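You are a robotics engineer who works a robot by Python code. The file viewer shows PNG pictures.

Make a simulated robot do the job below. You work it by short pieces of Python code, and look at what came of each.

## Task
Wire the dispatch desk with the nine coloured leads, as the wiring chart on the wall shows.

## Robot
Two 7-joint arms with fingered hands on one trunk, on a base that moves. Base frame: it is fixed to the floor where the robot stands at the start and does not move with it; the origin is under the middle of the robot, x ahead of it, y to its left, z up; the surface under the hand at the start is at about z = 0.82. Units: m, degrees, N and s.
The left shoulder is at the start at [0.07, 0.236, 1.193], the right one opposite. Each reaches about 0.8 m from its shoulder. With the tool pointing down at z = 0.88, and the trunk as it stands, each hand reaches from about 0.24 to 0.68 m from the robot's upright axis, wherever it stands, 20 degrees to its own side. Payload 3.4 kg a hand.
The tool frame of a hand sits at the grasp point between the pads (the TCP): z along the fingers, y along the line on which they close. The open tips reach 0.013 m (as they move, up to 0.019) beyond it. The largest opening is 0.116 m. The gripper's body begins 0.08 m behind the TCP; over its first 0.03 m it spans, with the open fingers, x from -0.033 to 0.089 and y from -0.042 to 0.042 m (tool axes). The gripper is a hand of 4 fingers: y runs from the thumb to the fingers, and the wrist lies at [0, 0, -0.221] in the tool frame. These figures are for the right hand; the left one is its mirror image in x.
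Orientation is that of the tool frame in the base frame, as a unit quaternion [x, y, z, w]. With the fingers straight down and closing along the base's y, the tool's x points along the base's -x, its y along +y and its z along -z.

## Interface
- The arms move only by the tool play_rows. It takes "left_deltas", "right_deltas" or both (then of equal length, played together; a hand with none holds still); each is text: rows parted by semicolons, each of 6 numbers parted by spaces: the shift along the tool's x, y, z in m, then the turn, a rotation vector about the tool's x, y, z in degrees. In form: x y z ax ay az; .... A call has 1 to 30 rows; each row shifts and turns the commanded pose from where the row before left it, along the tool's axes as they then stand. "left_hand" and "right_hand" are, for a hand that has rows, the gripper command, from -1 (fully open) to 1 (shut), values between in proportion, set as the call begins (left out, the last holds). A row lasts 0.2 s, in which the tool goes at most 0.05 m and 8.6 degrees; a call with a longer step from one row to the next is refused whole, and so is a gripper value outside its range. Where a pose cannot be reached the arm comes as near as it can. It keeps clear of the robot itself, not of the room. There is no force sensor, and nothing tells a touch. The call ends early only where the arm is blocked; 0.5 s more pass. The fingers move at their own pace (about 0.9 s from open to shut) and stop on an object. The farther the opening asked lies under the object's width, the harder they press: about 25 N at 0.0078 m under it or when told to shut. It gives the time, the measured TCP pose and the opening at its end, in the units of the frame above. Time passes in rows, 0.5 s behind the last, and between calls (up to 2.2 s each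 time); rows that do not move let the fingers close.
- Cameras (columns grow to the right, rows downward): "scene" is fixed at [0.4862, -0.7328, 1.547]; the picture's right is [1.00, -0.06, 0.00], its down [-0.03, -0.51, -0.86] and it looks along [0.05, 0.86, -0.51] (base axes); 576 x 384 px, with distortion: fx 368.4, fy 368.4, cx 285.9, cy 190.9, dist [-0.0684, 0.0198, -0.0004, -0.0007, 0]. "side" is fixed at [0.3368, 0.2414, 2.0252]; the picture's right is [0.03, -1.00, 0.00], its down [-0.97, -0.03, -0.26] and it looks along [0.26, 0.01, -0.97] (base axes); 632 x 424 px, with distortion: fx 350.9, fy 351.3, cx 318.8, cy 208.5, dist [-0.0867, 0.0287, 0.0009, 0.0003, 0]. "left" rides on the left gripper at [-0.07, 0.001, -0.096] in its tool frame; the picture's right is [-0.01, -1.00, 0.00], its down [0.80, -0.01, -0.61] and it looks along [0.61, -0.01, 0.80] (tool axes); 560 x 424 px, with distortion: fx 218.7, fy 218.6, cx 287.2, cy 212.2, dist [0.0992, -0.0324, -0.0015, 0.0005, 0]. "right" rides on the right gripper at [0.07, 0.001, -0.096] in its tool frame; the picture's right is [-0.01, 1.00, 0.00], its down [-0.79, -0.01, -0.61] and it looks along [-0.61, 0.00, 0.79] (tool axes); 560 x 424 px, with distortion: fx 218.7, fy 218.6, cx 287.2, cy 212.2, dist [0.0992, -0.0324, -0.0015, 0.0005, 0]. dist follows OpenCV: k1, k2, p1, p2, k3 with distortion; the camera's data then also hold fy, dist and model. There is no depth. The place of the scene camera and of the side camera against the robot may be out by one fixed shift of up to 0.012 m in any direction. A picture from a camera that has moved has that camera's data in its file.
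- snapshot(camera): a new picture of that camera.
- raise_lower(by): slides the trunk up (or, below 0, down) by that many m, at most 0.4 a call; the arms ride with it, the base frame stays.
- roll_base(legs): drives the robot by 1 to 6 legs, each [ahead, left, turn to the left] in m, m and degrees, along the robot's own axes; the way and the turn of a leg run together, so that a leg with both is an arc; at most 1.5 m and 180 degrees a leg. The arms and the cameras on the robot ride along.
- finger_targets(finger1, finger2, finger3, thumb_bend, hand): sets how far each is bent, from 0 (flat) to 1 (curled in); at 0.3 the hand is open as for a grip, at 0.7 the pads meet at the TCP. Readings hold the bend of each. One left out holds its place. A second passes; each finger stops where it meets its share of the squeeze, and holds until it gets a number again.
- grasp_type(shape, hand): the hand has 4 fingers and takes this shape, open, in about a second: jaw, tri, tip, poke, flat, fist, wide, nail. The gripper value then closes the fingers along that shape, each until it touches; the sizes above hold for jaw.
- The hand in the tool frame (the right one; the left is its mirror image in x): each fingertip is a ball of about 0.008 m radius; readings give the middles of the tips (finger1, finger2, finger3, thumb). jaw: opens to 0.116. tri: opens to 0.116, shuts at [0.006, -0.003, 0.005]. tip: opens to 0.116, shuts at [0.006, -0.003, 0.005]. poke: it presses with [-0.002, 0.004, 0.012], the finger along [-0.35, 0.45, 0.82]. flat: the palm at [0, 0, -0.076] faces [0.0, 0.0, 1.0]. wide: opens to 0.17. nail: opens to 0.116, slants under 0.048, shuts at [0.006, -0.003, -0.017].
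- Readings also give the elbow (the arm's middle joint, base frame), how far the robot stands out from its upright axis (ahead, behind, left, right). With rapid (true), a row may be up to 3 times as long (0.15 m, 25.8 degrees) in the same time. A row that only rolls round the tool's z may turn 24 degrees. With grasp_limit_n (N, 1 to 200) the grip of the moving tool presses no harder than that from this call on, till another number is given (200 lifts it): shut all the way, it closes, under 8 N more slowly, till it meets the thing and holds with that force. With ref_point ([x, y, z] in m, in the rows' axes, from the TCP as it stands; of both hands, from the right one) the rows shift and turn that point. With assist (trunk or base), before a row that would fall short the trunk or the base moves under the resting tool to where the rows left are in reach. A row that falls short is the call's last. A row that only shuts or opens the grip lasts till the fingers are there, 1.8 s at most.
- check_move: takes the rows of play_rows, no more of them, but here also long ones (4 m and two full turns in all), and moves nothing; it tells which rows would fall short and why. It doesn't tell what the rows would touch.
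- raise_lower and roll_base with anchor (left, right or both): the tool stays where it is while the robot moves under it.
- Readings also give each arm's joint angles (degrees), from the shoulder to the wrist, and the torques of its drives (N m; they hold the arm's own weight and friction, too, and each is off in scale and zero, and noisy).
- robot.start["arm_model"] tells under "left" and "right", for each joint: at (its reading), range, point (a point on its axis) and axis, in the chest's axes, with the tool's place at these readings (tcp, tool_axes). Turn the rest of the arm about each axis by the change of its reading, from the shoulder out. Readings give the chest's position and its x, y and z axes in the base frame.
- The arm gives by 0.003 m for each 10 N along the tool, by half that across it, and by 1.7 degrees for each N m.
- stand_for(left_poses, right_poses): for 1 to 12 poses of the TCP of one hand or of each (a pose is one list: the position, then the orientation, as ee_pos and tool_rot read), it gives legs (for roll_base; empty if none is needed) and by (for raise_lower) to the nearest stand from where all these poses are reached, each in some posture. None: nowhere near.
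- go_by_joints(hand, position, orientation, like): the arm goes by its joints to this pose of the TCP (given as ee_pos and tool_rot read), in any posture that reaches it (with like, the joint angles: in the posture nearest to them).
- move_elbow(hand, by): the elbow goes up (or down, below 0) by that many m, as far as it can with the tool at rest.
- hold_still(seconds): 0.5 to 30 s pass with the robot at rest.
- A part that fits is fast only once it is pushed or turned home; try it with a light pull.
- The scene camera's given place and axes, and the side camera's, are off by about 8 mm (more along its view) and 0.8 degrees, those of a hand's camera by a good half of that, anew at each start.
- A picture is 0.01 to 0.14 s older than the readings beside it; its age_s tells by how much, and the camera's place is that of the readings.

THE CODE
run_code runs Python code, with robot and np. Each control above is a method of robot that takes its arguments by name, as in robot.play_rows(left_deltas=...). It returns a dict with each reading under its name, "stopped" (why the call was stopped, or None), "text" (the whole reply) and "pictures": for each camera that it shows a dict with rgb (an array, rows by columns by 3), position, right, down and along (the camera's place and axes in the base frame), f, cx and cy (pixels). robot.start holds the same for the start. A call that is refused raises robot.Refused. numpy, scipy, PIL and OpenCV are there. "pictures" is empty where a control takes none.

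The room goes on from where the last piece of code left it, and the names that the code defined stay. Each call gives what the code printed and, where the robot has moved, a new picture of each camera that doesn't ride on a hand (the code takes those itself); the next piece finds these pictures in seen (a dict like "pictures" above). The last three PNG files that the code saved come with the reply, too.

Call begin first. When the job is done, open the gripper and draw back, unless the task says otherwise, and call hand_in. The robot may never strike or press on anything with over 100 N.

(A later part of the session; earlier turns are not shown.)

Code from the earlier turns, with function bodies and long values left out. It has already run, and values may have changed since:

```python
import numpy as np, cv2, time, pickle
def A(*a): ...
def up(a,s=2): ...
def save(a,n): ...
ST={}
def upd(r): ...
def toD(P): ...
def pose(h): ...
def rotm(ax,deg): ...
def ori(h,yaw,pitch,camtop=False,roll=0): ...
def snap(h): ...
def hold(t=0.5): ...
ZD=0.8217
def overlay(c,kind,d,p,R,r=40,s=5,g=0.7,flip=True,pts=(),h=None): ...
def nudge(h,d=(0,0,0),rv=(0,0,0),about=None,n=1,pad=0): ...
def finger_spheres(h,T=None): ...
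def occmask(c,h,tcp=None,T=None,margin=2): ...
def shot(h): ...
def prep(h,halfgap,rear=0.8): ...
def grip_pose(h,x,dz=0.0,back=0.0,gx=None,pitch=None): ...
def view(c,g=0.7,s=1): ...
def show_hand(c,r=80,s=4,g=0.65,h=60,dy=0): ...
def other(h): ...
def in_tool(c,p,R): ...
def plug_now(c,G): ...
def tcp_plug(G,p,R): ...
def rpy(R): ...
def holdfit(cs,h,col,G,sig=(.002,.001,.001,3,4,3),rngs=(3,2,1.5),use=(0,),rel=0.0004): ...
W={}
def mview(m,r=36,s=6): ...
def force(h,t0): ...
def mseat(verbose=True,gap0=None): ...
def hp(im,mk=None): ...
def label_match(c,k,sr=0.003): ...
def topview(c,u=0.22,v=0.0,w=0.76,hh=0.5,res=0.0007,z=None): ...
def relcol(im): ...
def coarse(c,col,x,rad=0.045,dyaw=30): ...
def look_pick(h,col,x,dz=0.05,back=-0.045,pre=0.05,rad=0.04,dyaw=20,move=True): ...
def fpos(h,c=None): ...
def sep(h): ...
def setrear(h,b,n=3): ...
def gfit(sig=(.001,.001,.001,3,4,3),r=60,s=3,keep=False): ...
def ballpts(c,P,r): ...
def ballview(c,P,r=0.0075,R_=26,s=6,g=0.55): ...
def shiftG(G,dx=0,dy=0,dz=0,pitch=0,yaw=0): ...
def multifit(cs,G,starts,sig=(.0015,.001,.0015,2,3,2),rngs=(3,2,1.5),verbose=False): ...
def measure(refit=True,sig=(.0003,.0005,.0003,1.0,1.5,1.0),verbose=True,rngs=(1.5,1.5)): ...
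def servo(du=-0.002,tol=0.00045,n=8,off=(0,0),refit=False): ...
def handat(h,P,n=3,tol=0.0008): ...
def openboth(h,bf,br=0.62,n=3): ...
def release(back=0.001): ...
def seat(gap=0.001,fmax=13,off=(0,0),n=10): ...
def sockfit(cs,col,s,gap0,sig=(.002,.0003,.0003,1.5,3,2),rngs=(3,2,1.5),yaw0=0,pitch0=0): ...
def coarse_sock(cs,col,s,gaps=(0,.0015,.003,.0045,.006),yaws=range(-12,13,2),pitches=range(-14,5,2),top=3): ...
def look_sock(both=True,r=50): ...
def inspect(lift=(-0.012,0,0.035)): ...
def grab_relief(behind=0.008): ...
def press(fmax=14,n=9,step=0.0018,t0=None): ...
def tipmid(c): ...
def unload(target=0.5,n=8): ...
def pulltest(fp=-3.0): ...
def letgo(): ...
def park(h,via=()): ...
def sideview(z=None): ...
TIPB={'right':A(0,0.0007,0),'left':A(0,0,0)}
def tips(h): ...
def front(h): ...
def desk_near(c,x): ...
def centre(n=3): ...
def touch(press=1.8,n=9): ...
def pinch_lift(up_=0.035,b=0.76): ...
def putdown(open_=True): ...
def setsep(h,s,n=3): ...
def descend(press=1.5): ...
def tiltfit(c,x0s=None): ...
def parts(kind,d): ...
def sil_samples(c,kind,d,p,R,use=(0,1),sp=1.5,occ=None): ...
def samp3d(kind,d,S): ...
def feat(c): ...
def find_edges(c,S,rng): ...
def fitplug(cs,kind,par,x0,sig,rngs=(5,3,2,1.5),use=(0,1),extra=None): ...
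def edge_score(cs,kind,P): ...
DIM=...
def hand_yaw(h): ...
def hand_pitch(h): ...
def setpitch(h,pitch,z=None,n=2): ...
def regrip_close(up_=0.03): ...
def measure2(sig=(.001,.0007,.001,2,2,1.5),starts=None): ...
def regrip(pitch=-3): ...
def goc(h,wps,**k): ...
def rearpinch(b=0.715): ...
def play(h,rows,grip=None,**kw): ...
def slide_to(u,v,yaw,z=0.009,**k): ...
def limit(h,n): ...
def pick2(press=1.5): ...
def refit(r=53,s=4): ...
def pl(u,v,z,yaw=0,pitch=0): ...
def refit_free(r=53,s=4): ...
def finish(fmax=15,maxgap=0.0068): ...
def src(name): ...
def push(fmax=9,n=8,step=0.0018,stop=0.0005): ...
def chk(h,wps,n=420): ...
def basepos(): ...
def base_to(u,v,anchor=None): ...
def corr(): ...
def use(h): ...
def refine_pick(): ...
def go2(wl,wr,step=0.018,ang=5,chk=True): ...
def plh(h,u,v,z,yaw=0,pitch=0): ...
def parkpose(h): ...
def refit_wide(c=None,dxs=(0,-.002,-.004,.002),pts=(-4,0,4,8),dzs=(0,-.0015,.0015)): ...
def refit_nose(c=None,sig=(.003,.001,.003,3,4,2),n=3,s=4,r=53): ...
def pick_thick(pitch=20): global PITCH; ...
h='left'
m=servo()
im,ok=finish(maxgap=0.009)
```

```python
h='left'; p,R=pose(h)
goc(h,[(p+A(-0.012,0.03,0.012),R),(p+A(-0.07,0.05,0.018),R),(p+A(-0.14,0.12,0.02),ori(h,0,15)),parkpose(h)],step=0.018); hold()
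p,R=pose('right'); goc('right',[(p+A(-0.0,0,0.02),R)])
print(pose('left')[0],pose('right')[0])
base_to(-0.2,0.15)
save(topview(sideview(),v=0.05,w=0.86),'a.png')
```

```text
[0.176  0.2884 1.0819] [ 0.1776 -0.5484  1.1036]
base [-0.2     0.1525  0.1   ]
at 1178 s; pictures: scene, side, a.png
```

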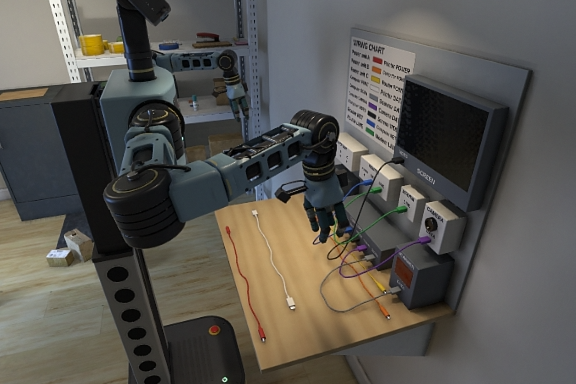

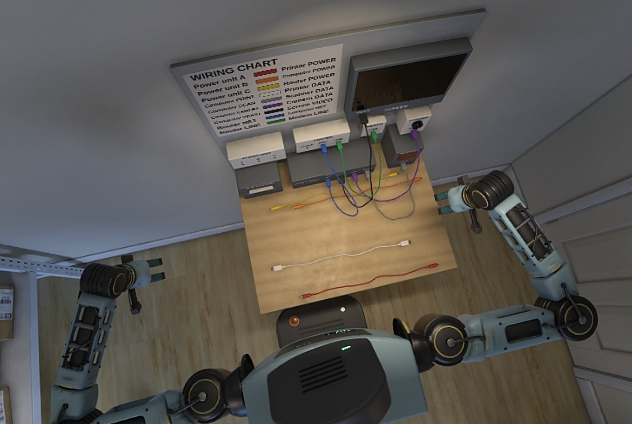

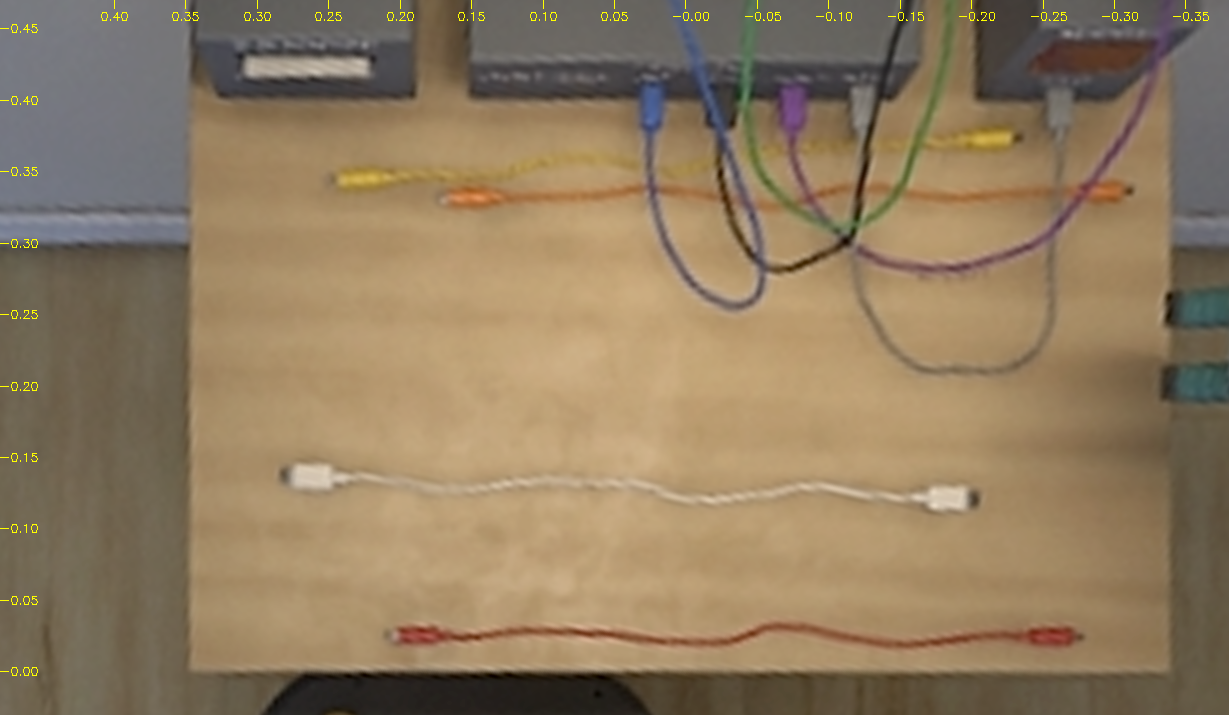

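```python
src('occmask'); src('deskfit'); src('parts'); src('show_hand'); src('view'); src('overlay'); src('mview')
h='left'; use(h); prep(h,DIM['bar'][1]/2+0.004)
print(tips(h), ST['left_bend'])
```

```text
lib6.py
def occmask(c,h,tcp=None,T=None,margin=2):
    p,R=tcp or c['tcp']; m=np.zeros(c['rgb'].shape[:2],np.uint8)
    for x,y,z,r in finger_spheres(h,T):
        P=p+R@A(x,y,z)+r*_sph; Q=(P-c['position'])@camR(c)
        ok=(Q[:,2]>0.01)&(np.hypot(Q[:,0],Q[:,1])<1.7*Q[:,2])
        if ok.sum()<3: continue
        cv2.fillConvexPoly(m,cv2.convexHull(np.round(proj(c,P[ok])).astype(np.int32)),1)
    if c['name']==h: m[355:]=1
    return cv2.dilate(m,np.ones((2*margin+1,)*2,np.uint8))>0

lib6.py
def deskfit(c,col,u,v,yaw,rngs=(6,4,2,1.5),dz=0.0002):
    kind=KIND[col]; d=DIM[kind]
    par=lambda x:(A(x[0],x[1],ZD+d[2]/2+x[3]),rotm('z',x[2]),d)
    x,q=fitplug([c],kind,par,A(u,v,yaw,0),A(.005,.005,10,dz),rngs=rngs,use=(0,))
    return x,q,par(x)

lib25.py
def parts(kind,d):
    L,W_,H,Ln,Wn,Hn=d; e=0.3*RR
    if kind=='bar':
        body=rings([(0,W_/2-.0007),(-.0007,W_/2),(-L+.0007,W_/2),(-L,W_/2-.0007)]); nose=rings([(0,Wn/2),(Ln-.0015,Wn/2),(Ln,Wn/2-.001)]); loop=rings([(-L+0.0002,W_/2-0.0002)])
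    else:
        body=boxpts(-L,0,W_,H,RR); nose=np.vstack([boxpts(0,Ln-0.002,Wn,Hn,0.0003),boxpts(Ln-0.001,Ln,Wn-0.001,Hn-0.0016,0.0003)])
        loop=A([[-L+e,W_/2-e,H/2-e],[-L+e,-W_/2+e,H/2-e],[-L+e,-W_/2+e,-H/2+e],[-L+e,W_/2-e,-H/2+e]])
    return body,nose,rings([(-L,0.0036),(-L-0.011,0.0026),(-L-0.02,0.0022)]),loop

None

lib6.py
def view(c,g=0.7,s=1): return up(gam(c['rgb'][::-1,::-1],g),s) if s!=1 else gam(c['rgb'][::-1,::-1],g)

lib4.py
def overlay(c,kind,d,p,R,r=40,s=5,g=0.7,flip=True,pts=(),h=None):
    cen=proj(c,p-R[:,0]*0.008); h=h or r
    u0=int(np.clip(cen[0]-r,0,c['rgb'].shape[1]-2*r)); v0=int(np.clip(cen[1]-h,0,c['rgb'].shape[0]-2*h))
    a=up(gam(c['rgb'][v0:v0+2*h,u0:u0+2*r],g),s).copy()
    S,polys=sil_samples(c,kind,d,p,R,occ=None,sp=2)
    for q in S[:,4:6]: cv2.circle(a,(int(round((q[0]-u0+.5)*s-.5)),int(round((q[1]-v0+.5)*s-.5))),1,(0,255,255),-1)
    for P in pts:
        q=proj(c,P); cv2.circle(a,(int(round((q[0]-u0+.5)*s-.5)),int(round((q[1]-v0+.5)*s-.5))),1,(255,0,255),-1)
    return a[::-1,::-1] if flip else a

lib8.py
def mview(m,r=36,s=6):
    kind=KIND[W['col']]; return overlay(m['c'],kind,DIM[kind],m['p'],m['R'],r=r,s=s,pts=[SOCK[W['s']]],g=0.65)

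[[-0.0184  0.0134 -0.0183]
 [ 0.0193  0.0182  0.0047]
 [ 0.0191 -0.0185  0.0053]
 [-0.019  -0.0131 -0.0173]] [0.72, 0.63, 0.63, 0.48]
at 1185 s; pictures: scene, side
```

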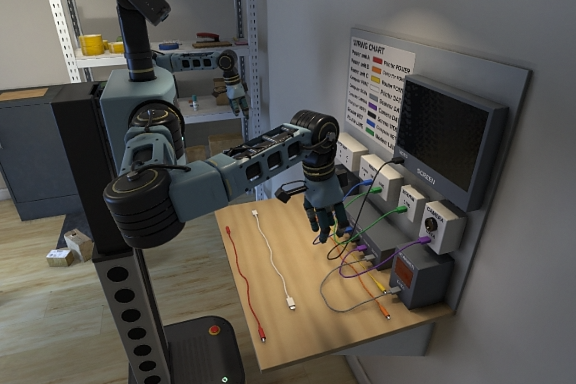

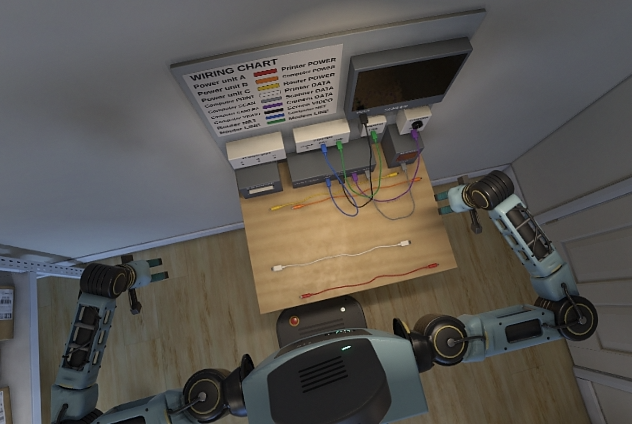

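```python
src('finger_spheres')
Sx=A(list(finger_spheres(h,None)))
for sx in(-1,1):
    for sy in(-1,1):
        k=(np.sign(Sx[:,0])==sx)&(np.sign(Sx[:,1])==sy); e=np.abs(Sx[k,1])+Sx[k,3]; j=e.argmax(); print(sx,sy,'max lateral %.4f at z %.3f'%(e[j],Sx[k][j,2]))
c=shot(h); im=view(c).copy(); cn,_=cv2.findContours(occmask(c,h,margin=0)[::-1,::-1].astype(np.uint8).copy(),cv2.RETR_LIST,cv2.CHAIN_APPROX_NONE); cv2.drawContours(im,cn,-1,(255,255,0),1); save(up(im,2),'a.png')
```

```text
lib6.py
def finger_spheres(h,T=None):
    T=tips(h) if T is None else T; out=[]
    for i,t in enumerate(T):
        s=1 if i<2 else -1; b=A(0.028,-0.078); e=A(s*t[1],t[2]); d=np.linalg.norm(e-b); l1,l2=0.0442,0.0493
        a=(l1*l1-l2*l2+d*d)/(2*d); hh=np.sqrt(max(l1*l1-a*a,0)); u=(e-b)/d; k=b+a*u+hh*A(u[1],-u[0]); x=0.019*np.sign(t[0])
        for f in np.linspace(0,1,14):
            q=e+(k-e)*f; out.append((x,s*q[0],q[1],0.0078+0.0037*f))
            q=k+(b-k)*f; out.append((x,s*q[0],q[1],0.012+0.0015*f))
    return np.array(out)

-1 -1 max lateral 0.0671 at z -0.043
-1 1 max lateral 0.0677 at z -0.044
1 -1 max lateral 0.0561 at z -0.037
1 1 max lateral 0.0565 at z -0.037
at 1185 s; pictures: a.png
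```

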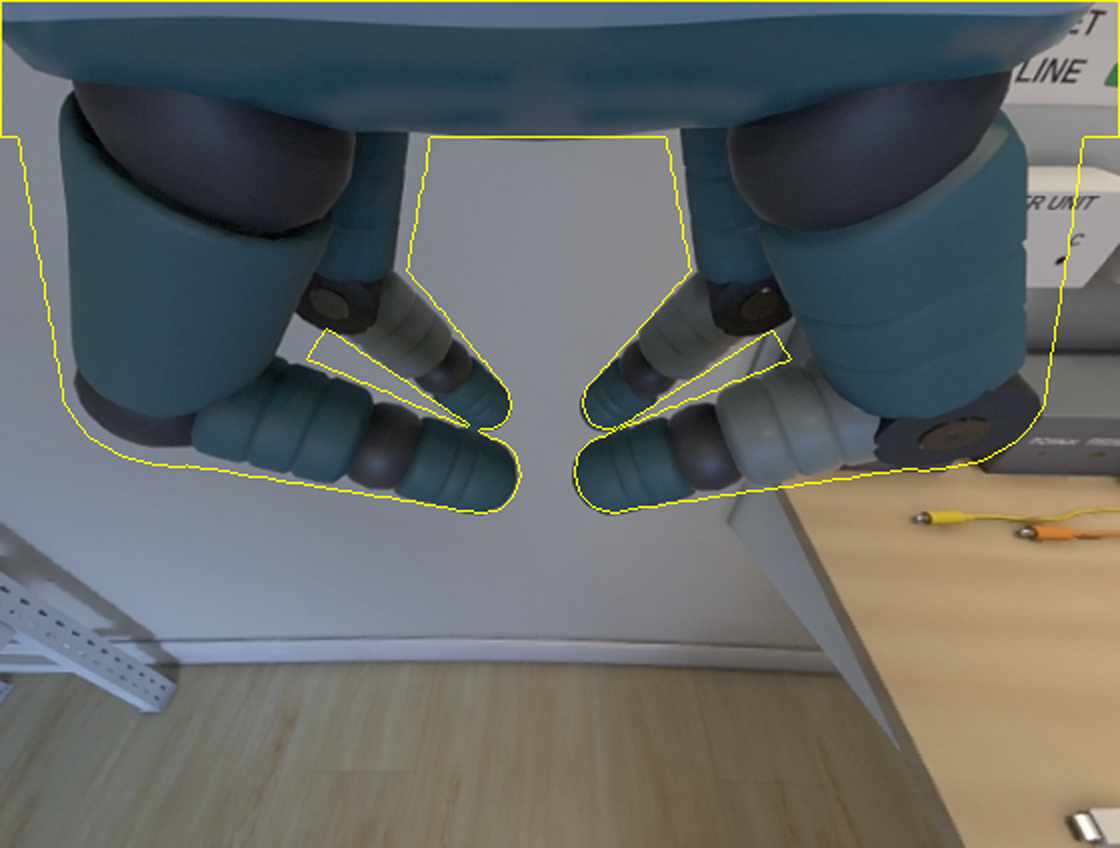

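```python
base_to(-0.19,0.04)
x=A(0.333,0.159,87); p,R=grip_pose(h,x,dz=0.05,back=-0.045); p2,R2=grip_pose(h,x)
p=p+A(-0.012,0,0)
chk(h,[(A(0.27,0.25,1.0),R),(p,R),(p2,R2)])
goc(h,[(A(0.27,0.25,1.0),R),(p,R)]); hold()
look_pick(h,'orange',x,move=False); save(refine_pick(),'a.png')
```

```text
base [-0.1888  0.0447  0.3   ]
left OK
coarse 0.66 [ 0.332  0.16  92.   ] plug [ 0.3326  0.1587 91.008 ] {'n': 96, 'good': 63, 'med': 0.3}
refined 0.69 [ 0.3326  0.1587 91.0223] {'n': 96, 'good': 61, 'med': 0.28}
at 1193 s; pictures: scene, side, a.png
```

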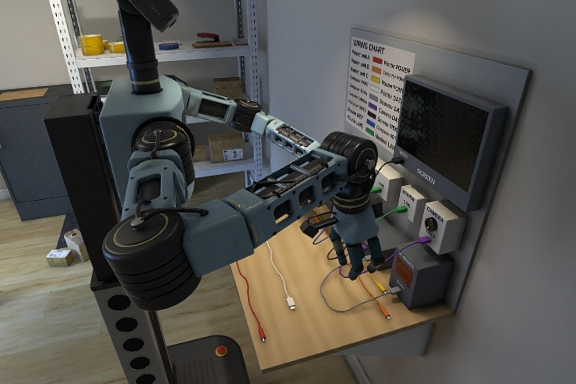

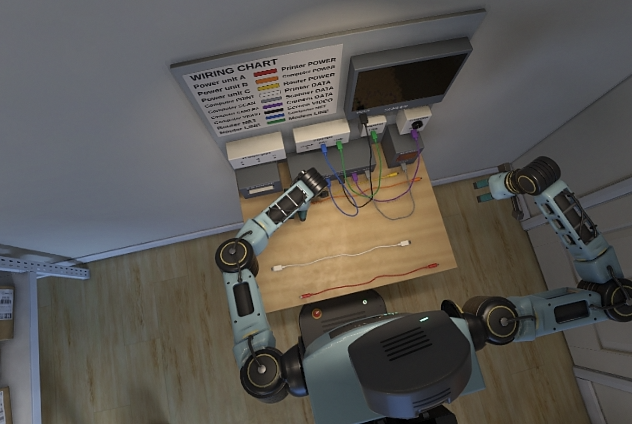

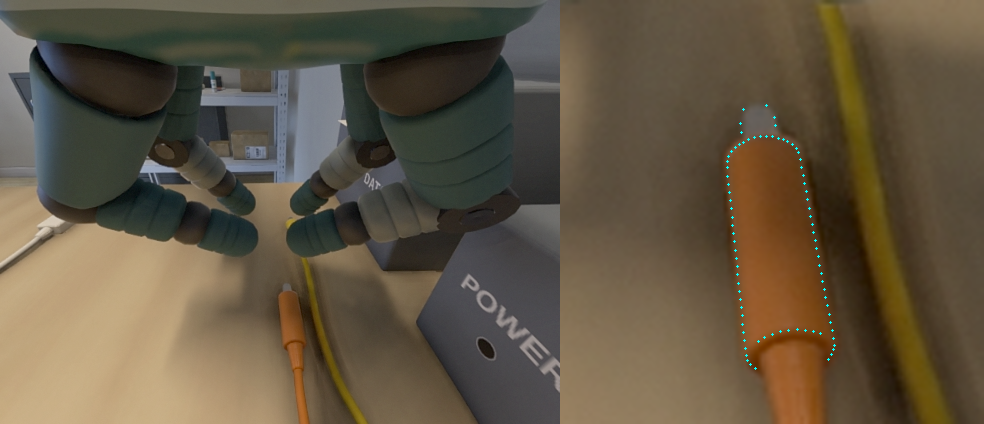

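```python
x=W['x'].copy(); xs=A(x[0]-0.002,x[1],87)
p,R=grip_pose(h,xs,dz=0.025); goc(h,[(p,R)],step=0.015)
p,R=grip_pose(h,xs,dz=0.0065); goc(h,[(p,R)],step=0.006); hold()
z=fpos(h,shot(h))[2]-ZD; nudge(h,(0,0,0.0132-z),pad=1); t0=A(ST['left_joint torques']); c1=shot(h)
for i in range(4):
    nudge(h,(-0.01,0,0),n=2,pad=1); print(force(h,t0).round(1),(fpos(h)[2]-ZD).round(4))
c2=shot(h)
nudge(h,(0.004,0,0),pad=1); nudge(h,(0,0,0.02),n=3)
x=A(x[0]-0.036,x[1],100)
look_pick(h,'orange',x,pre=0); im=refine_pick()
save(np.vstack([np.hstack([view(c1),view(c2)])[:,:984],im]),'a.png')
```

```text
[-0.7 -0.6  1. ] 0.0142
[-1.1 -0.2 -4.1] 0.0149
[-3.8  0.5 -6.9] 0.0155
[-2.2  0.3 -4.2] 0.0168
coarse 0.68 [ 0.3061  0.1586 95.    ] plug [ 0.3057  0.1578 96.2599] {'n': 97, 'good': 44, 'med': 0.56}
refined 0.59 [ 0.3063  0.1573 95.472 ] {'n': 98, 'good': 44, 'med': 0.48}
at 1205 s; pictures: scene, side, a.png
```

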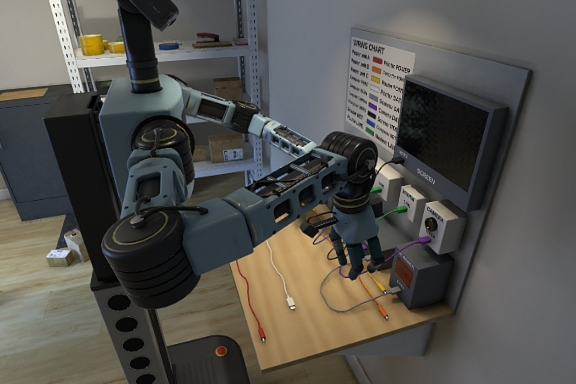

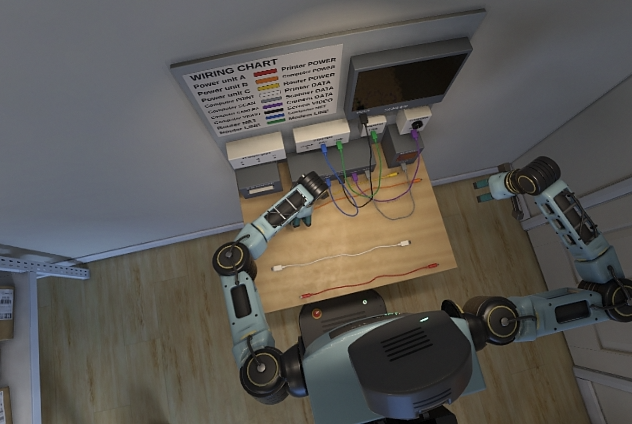

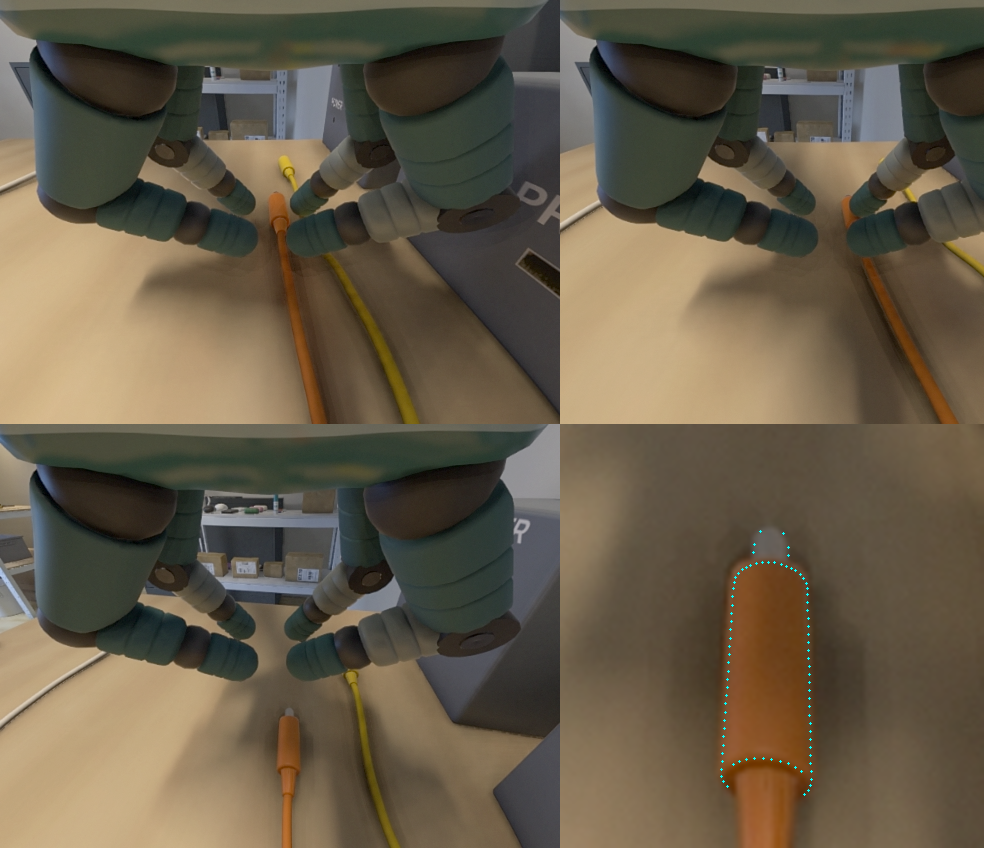

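```python
c=W['look']; x=W['x']
def par(y):
    d=A(y[3],y[4],y[4],y[5],y[6],y[6]); return A(y[0],y[1],ZD+y[4]/2),rotm('z',y[2]),d
for cc in (c,shot(h)):
    y,q=fitplug([cc],'bar',par,A(x[0],x[1],x[2],0.0278,0.012,0.009,0.0055),A(.003,.003,3,.002,.001,.002,.001),rngs=(2,1.5,1.5,1.2),use=(0,1)); print(y.round(4),q)
p_,R_,d_=par(y); save(overlay(cc,'bar',d_,p_,R_,r=45,s=9),'a.png')
```

```text
[ 0.306   0.1577 96.0168  0.0282  0.0116  0.0084  0.0053] {'n': 106, 'good': 101, 'med': 0.15}
[ 0.306   0.1577 96.0158  0.0281  0.0116  0.0084  0.0053] {'n': 105, 'good': 100, 'med': 0.13}
at 1205 s; pictures: a.png
```

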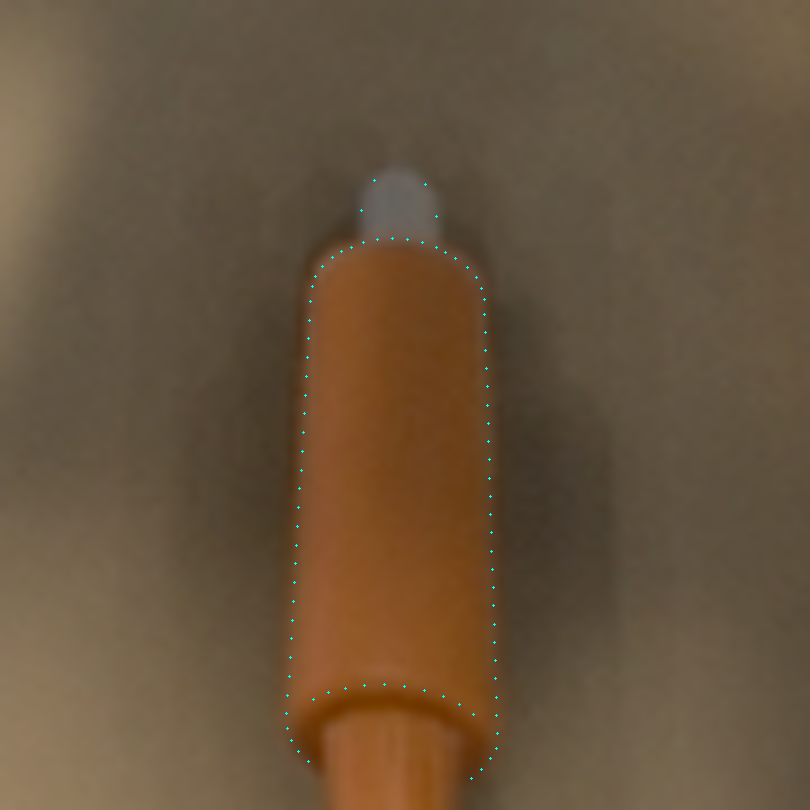

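```python
DIM['bar'][:]=A(0.0281,0.0116,0.0116,0.0087,0.0054,0.0054); W['x']=y[:3].copy()
im1=descend(); im2=pinch_lift(0.025); ims=[im1,im2]
for i in range(2):
    hold(1.5); ims.append(cv2.resize(refit(),(360,360)))
save(np.hstack(ims),'a.png')
```

```text
centre: tips in plug [-15.7   0.1   7.2] yaw 96.2 0.78
pre [ 0.0186  0.0135  0.0051  0.0184 -0.0139  0.0047]
touch: z 9.0 [ 0.1 -0.6 -3. ]
sep 21.3 -> 11.2 lifted [96.6  0.5 -0. ] 0.28 tips in plug [-18.7  -4.3   8.3 -17.9   6.9   8.9]
refit 0.24 [92.5  4.4 -0.1] change [-4.1  3.9 -0. ] sep 11.2 tips in plug [-18.9   1.1   8.6]
refit 0.19 [96.7  0.1  0.2] change [ 4.2 -4.2 -0. ] sep 11.2 tips in plug [-18.1   1.5   8.7]
at 1215 s; pictures: scene, side, a.png
```

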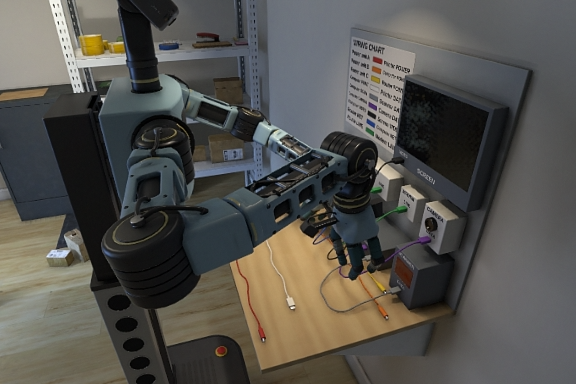

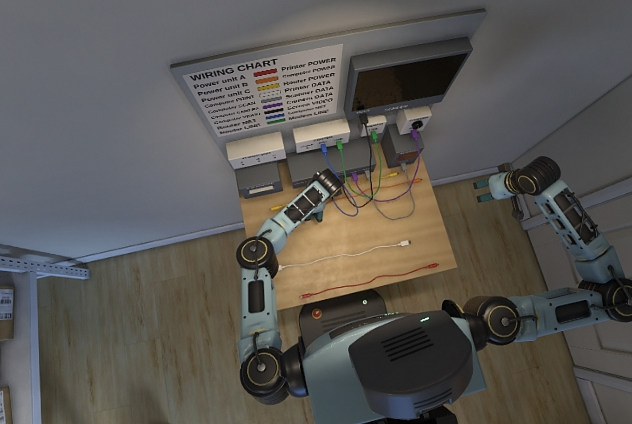

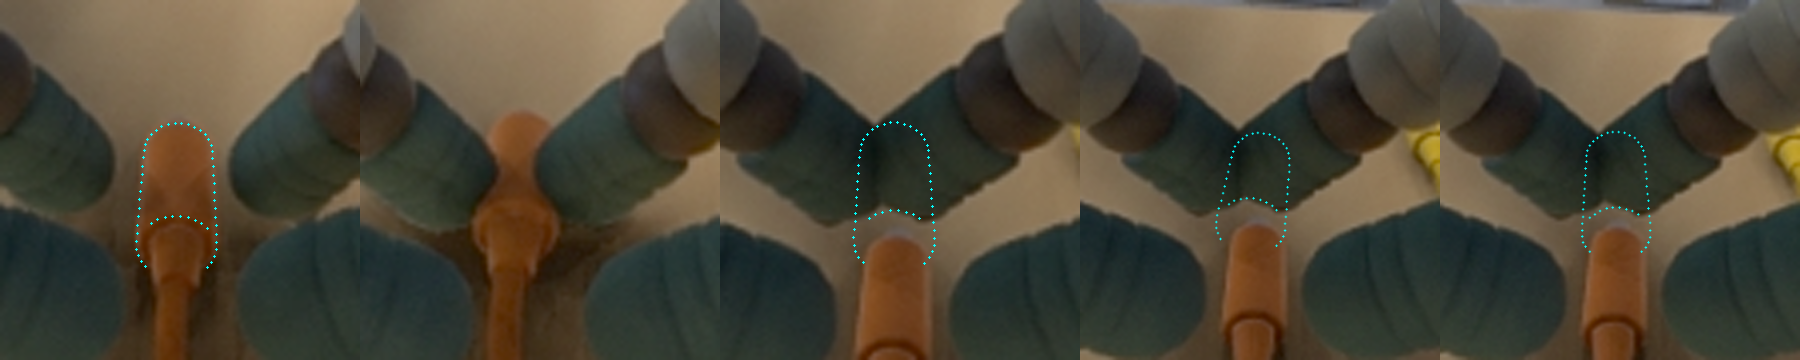

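```python
code='''
FZ={'left':0.005,'right':0.005}
def front(h): return A(0.019 if h=='left' else -0.019,0,FZ[h])+TIPB[h]
def nailprep(h,opening):
    upd(robot.grasp_type(shape='nail',hand=h)); play(h,[np.zeros(6)],grip=1-2*opening/0.116); hold(); FZ[h]=float(A(ST[h+'_fingertips'])[1:3,2].mean())
def jawprep(h,halfgap):
    FZ[h]=0.005; prep(h,halfgap)
'''
open('lib46.py','w').write(code); exec(code)
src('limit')
nudge(h,(0,0,0.02),n=2)
nailprep(h,0.0216); print(ST['left_fingertips'],ST['left_gripper_width'])
x=W['x']; p,R=grip_pose(h,x,dz=0.03,pitch=0,gx=0.012); goc(h,[(p,R)],step=0.015); hold()
c=shot(h); W['look']=c; im=refine_pick(); save(im,'a.png')
```

```text
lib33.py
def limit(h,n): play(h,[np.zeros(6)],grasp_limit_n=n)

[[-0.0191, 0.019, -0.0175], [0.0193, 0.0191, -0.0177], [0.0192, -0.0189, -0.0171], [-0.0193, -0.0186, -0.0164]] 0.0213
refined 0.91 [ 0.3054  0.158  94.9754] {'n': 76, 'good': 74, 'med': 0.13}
at 1221 s; pictures: scene, side, a.png
```

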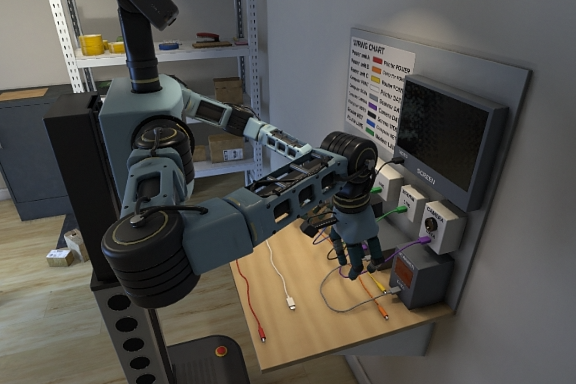

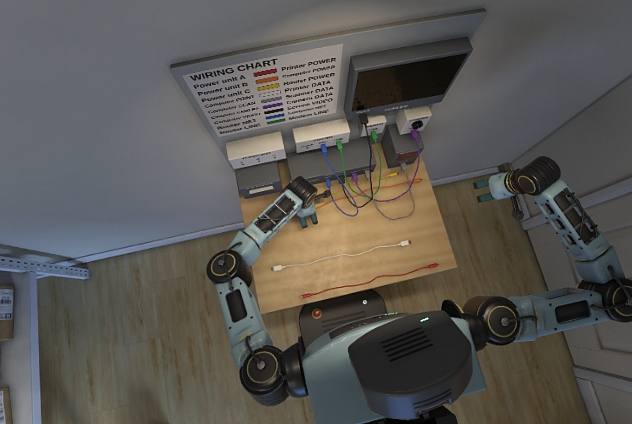

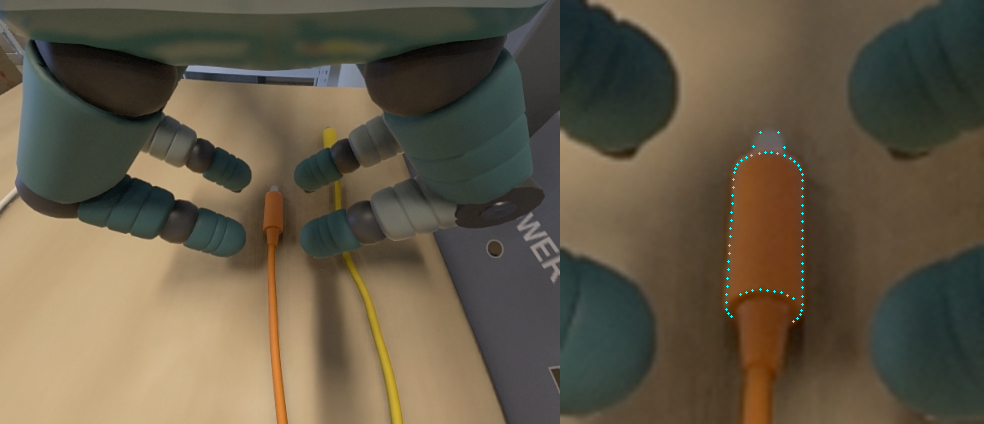

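```python
x=W['x']; p,R=grip_pose(h,x,dz=0.004,pitch=0,gx=0.012); goc(h,[(p,R)],step=0.006); hold()
im0=centre(); t0=A(ST['left_joint torques'])
for i in range(9):
    nudge(h,(0,0,-0.0008),pad=1); F=force(h,t0); z=fpos(h,shot(h))[2]-ZD; print('z %.1f'%(z*1e3),F.round(1))
    if F[2]<-3: break
c0=shot(h); sc,y,q,(p_,R_,_)=desk_near(c0,W['x']); W['G']=in_tool(c0,p_,R_)
play(h,[np.zeros(6)],grip=1,grasp_limit_n=5); c1=shot(h); print('sep',sep(h),ST['left_fingertips'],force(h,t0).round(1))
nudge(h,(0,0,0.024),n=3); hold(); c2=shot(h); print('sep',sep(h),ST['left_fingertips'])
save(np.hstack([show_hand(c,60,4,h=60,dy=-15) for c in(c0,c1,c2)]),'a.png')
```

```text
centre: tips in plug [-11.5  -0.1   5.4] yaw 94.9 0.79
z 11.5 [ 0.   0.  -1.2]
z 10.5 [ 0.4 -0.4 -1.9]
z 10.2 [-0.2 -0.1 -0.2]
z 8.9 [ 0.3 -0.5 -1.7]
z 7.6 [-0.1  0.1 -0.9]
z 7.3 [ 0.2  0.6 -2.7]
z 7.1 [ 0.  -1.  -4.9]
sep 0.024405122413132866 [[-0.0194, 0.0107, -0.0186], [0.0195, 0.0122, -0.0174], [0.0191, -0.0122, -0.0177], [-0.0193, -0.0106, -0.0183]] [-0.6  0.5 -3.8]
sep 0.01667513118389178 [[-0.0189, 0.0065, -0.0166], [0.0192, 0.008, -0.0188], [0.0183, -0.0086, -0.0201], [-0.0188, -0.0072, -0.0172]]
at 1230 s; pictures: scene, side, a.png
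```

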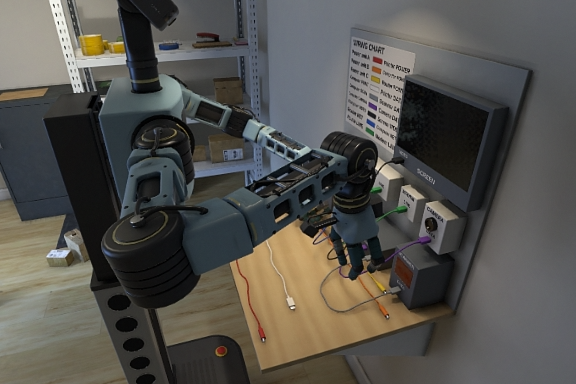

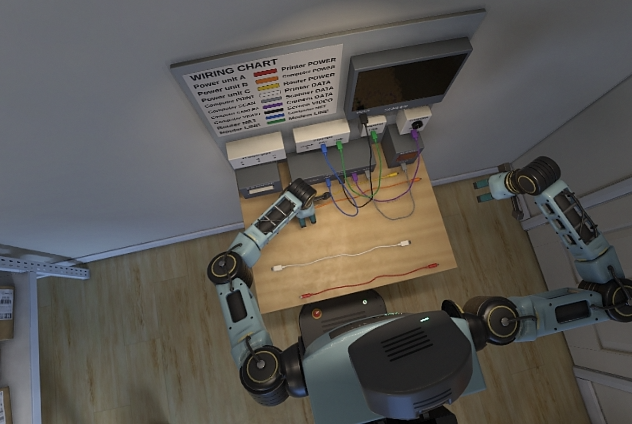

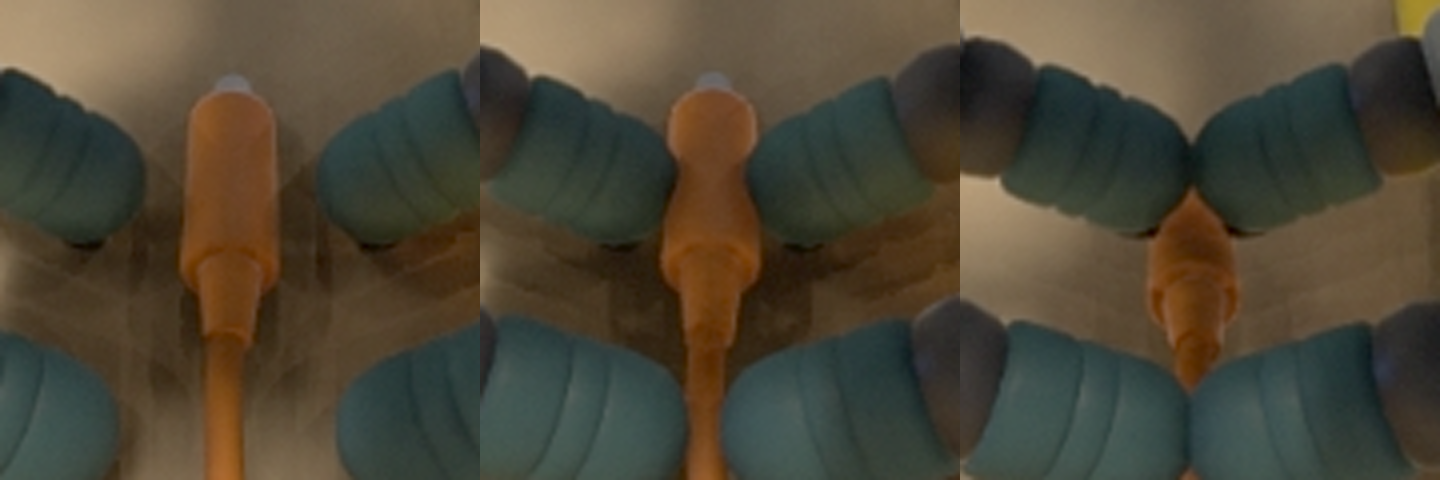

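```python
c=shot(h); print(ST['left_fingertips'],ST['left_gripper_width'],ST['left_bend'],fpos(h)[2]-ZD)
best=None
for dz in(0,0.004,0.008,0.012,0.016):
  for pt in(0,10):
    par=lambda y:(A(y[0],y[1],ZD+0.0058+y[3]),rotm('z',y[2])@rotm('y',y[4]),DIM['bar'])
    y,q=fitplug([c],'bar',par,A(W['x'][0],W['x'][1],W['x'][2],dz,pt),A(.004,.006,4,.004,6),rngs=(5,3,2,1.5),use=(0,)); sc=edge_score([c],'bar',[par(y)])
    print(y.round(4),round(sc,2),q)
sc_=snap('scene')
save(np.hstack([view(c),cv2.resize(show_hand(c,60,4,h=60,dy=-35),(424,424))]),'a.png')
```

```text
[[-0.0189, 0.0065, -0.0166], [0.0192, 0.008, -0.0188], [0.0183, -0.0086, -0.0201], [-0.0188, -0.0072, -0.0172]] 0.0 [0.75, 0.76, 0.76, 0.54] 0.031143694360979746
[  0.305    0.1591 101.3047   0.0008   0.1908] 0.46 {'n': 53, 'good': 26, 'med': 0.18}
[  0.3049   0.1599 100.7688  -0.0005  10.1438] 0.51 {'n': 52, 'good': 29, 'med': 0.21}
[  0.305    0.1585 101.3909   0.0011   3.5786] 0.5 {'n': 53, 'good': 27, 'med': 0.22}
[  0.3049   0.1589 101.1963   0.0003  10.8085] 0.53 {'n': 55, 'good': 31, 'med': 0.19}
[  0.3047   0.1589 102.1365   0.0031  -0.2722] 0.48 {'n': 50, 'good': 27, 'med': 0.26}
[ 0.3056  0.1492 97.0264  0.0117  9.6695] 0.44 {'n': 48, 'good': 24, 'med': 0.35}
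[ 0.3052  0.152  97.0862  0.0137  1.0634] 0.45 {'n': 47, 'good': 19, 'med': 0.28}
[ 0.3048  0.1572 96.5151  0.012  11.2256] 0.6 {'n': 42, 'good': 26, 'med': 0.28}
[ 0.3049  0.1576 96.4004  0.016   2.5953] 0.6 {'n': 43, 'good': 24, 'med': 0.4}
[ 0.3054  0.1547 95.9437  0.0141 14.8931] 0.59 {'n': 40, 'good': 22, 'med': 0.2}
at 1230 s; pictures: a.png
```

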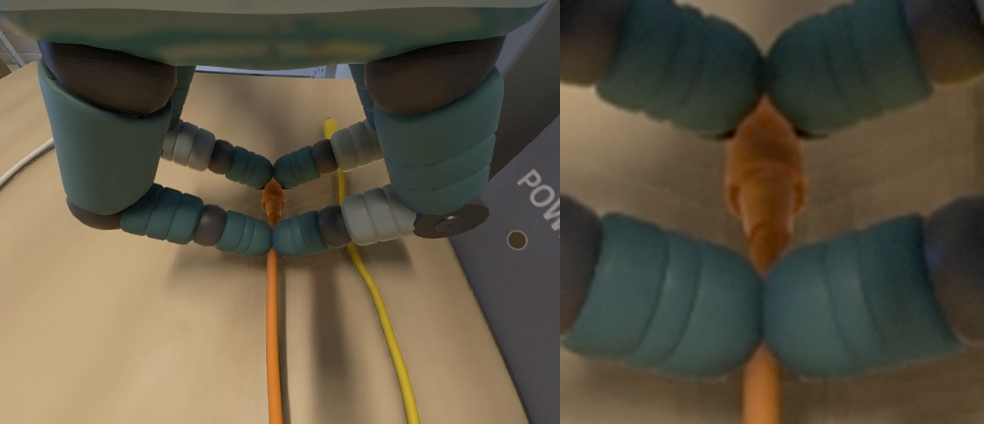

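```python
hold(5); c=shot(h); print(ST['left_fingertips'])
P=fpos(h); print(P)
o='right'; tgt=(A(P[0]-0.115,P[1]-0.015,ZD+0.045),ori(o,0,40))
chk(o,[(A(0.15,-0.15,1.0),ori(o,0,25)),tgt]); print(pose('left')[0],toD(ST['left_elbow']) if 'left_elbow' in ST else ST.keys())
save(np.hstack([view(c),cv2.resize(show_hand(c,60,4,h=60,dy=-35),(424,424))]),'a.png')
```

```text
[[-0.0189, 0.0065, -0.0166], [0.0192, 0.008, -0.0188], [0.0183, -0.0086, -0.0201], [-0.0188, -0.0072, -0.0172]]
[0.3065 0.1466 0.8528]
right right hand would fall short: row 2, 3, 4, 5, 6, 7 (row 2: joint 4 at its end (1 is at the shoulder); short by 0.042 m and 3.0 degrees; another posture of the arm reaches the last pose; with assist the robot looks for a place from which the rows are in reach)
right fingertips at the last pose, as now bent (base frame): [[0.513, 0.29, 0.851], [0.541, 0.298, 0.876], [0.551, 0.259, 0.875], [0.523, 0.253, 0.851]]
[0.3083 0.1278 0.8354] [0.1102 0.3483 1.1394]
at 1235 s; pictures: scene, side, a.png
```

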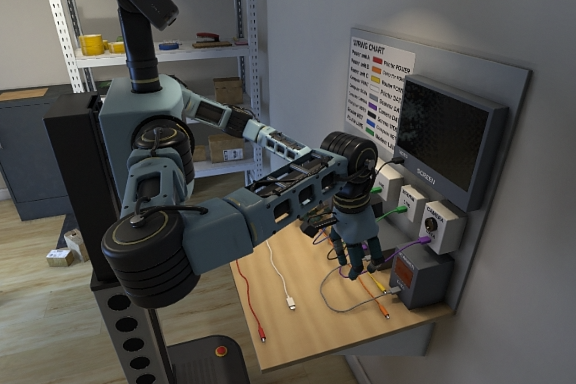

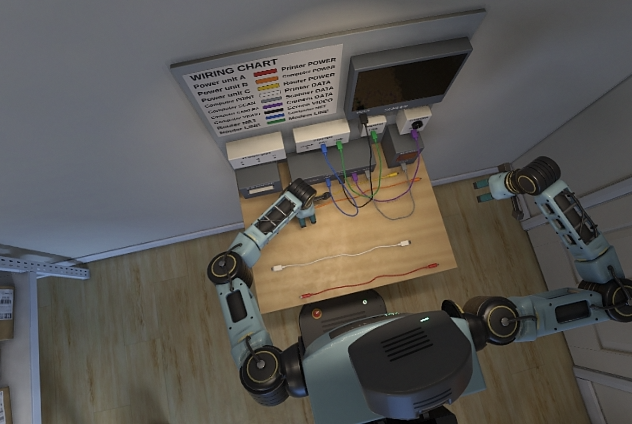

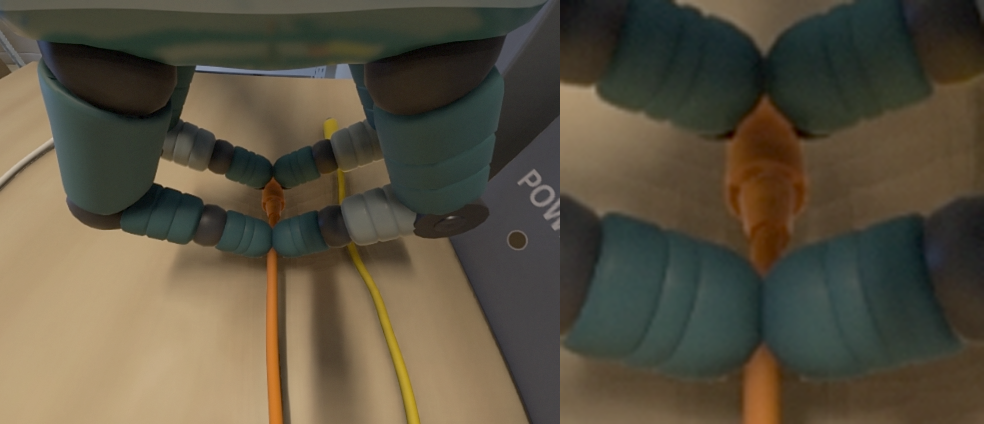

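```python
nudge(h,(-0.01,0.005,0.02),n=4); hold(); c=shot(h); print(ST['left_fingertips'])
save(np.hstack([view(c),cv2.resize(show_hand(c,60,4,h=60,dy=-35),(424,424))]),'a.png')
```

```text
[[-0.0189, 0.0065, -0.0166], [0.0192, 0.008, -0.0188], [0.0183, -0.0086, -0.0201], [-0.0188, -0.0072, -0.0172]]
at 1237 s; pictures: scene, side, a.png
```

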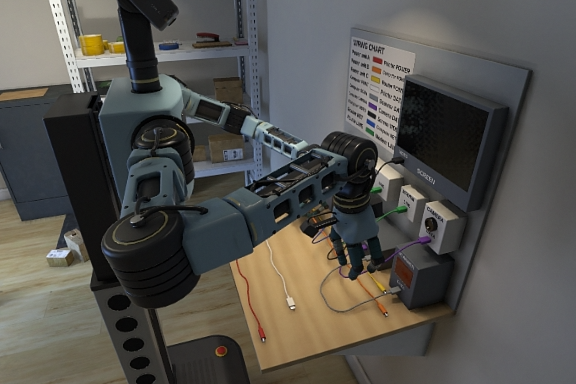

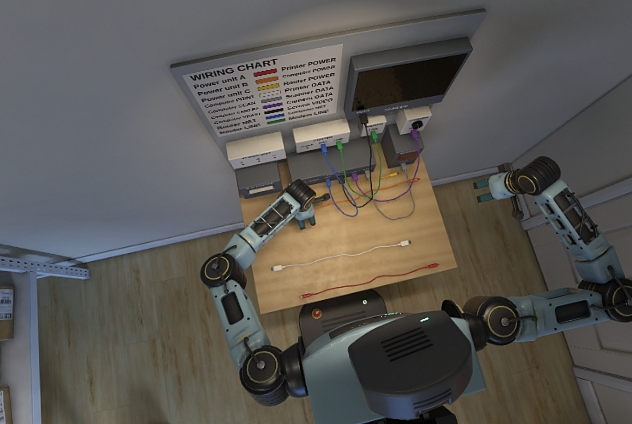

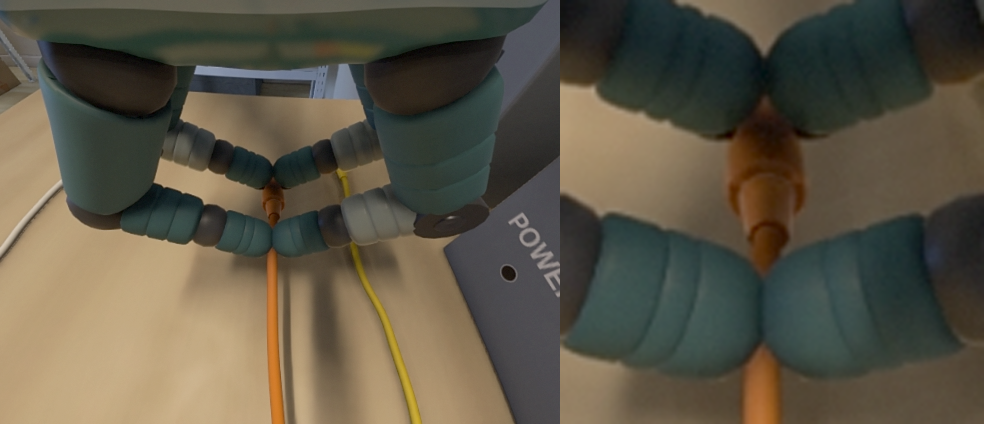

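```python
code='''
def nail_down(press=3.0):
    h=W['h']; t0=A(ST[h+'_joint torques'])
    for i in range(10):
        z=fpos(h)[2]-ZD; nudge(h,(0,0,-0.0008 if z<0.0105 else -0.0016),pad=1); F=force(h,t0); z=fpos(h,shot(h))[2]-ZD
        if (F[2]<-press and z<0.0088) or F[2]<-2.5*press or z<0.0058: break
    print('touch: z %.1f'%(z*1e3),F.round(1))
def nail_put():
    h=W['h']; z=fpos(h)[2]-ZD; nudge(h,(0,0,0.0135-z),n=max(2,int(z/0.008))); hold()
    play(h,[np.zeros(6)],grip=1-2*0.0216/0.116); hold(); nudge(h,(0,0,0.025),n=3); hold()
def nail_pick(gx=0.0345,lim=200,up_=0.024):
    h=W['h']; x=W['x']
    p,R=grip_pose(h,x,dz=0.02,pitch=0,gx=gx); goc(h,[(p,R)],step=0.02)
    p,R=grip_pose(h,x,dz=0.004,pitch=0,gx=gx); goc(h,[(p,R)],step=0.006); hold()
    im0=centre(); nail_down()
    c0=shot(h); sc,y,q,(p_,R_,_)=desk_near(c0,W['x']); W['G']=in_tool(c0,p_,R_); print('before: tips in plug',((c0['tips'][1:3].mean(0)-W['G'][0])@W['G'][1]*1e3).round(1),round(sc,2))
    play(h,[np.zeros(6)],grip=1,grasp_limit_n=lim); c1=shot(h); print('shut',ST[h+'_fingertips'])
    nudge(h,(0,0,up_),n=3); hold(); c2=shot(h); print('lifted',ST[h+'_fingertips'])
    return np.hstack([show_hand(c,60,4,h=60,dy=0) for c in(c0,c1,c2)])
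'''
open('lib47.py','w').write(code); exec(code)
nail_put(); P=fpos(h); x=A(P[0],P[1]+0.012,95)
W['look']=shot(h); s,x1=coarse(W['look'],'orange',x,0.03,15); W['x']=x1; im0=refine_pick()
im=nail_pick(); save(im,'a.png'); save(im0,'b.png')
```

```text
refined 0.92 [ 0.2948  0.1621 95.058 ] {'n': 76, 'good': 74, 'med': 0.12}
centre: tips in plug [-35.1  -0.1   5.2] yaw 95.2 0.82
touch: z 7.0 [-0.5  0.6 -5.3]
before: tips in plug [-33.   -0.8   2.5] 0.84
shut [[-0.019, 0.011, -0.0182], [0.0189, 0.0112, -0.0184], [0.0189, -0.0109, -0.0183], [-0.0187, -0.0098, -0.0176]]
lifted [[-0.0184, 0.0072, -0.0156], [0.0188, 0.0057, -0.018], [0.0189, -0.0074, -0.0177], [-0.0196, -0.0043, -0.0168]]
at 1252 s; pictures: scene, side, a.png, b.png
```

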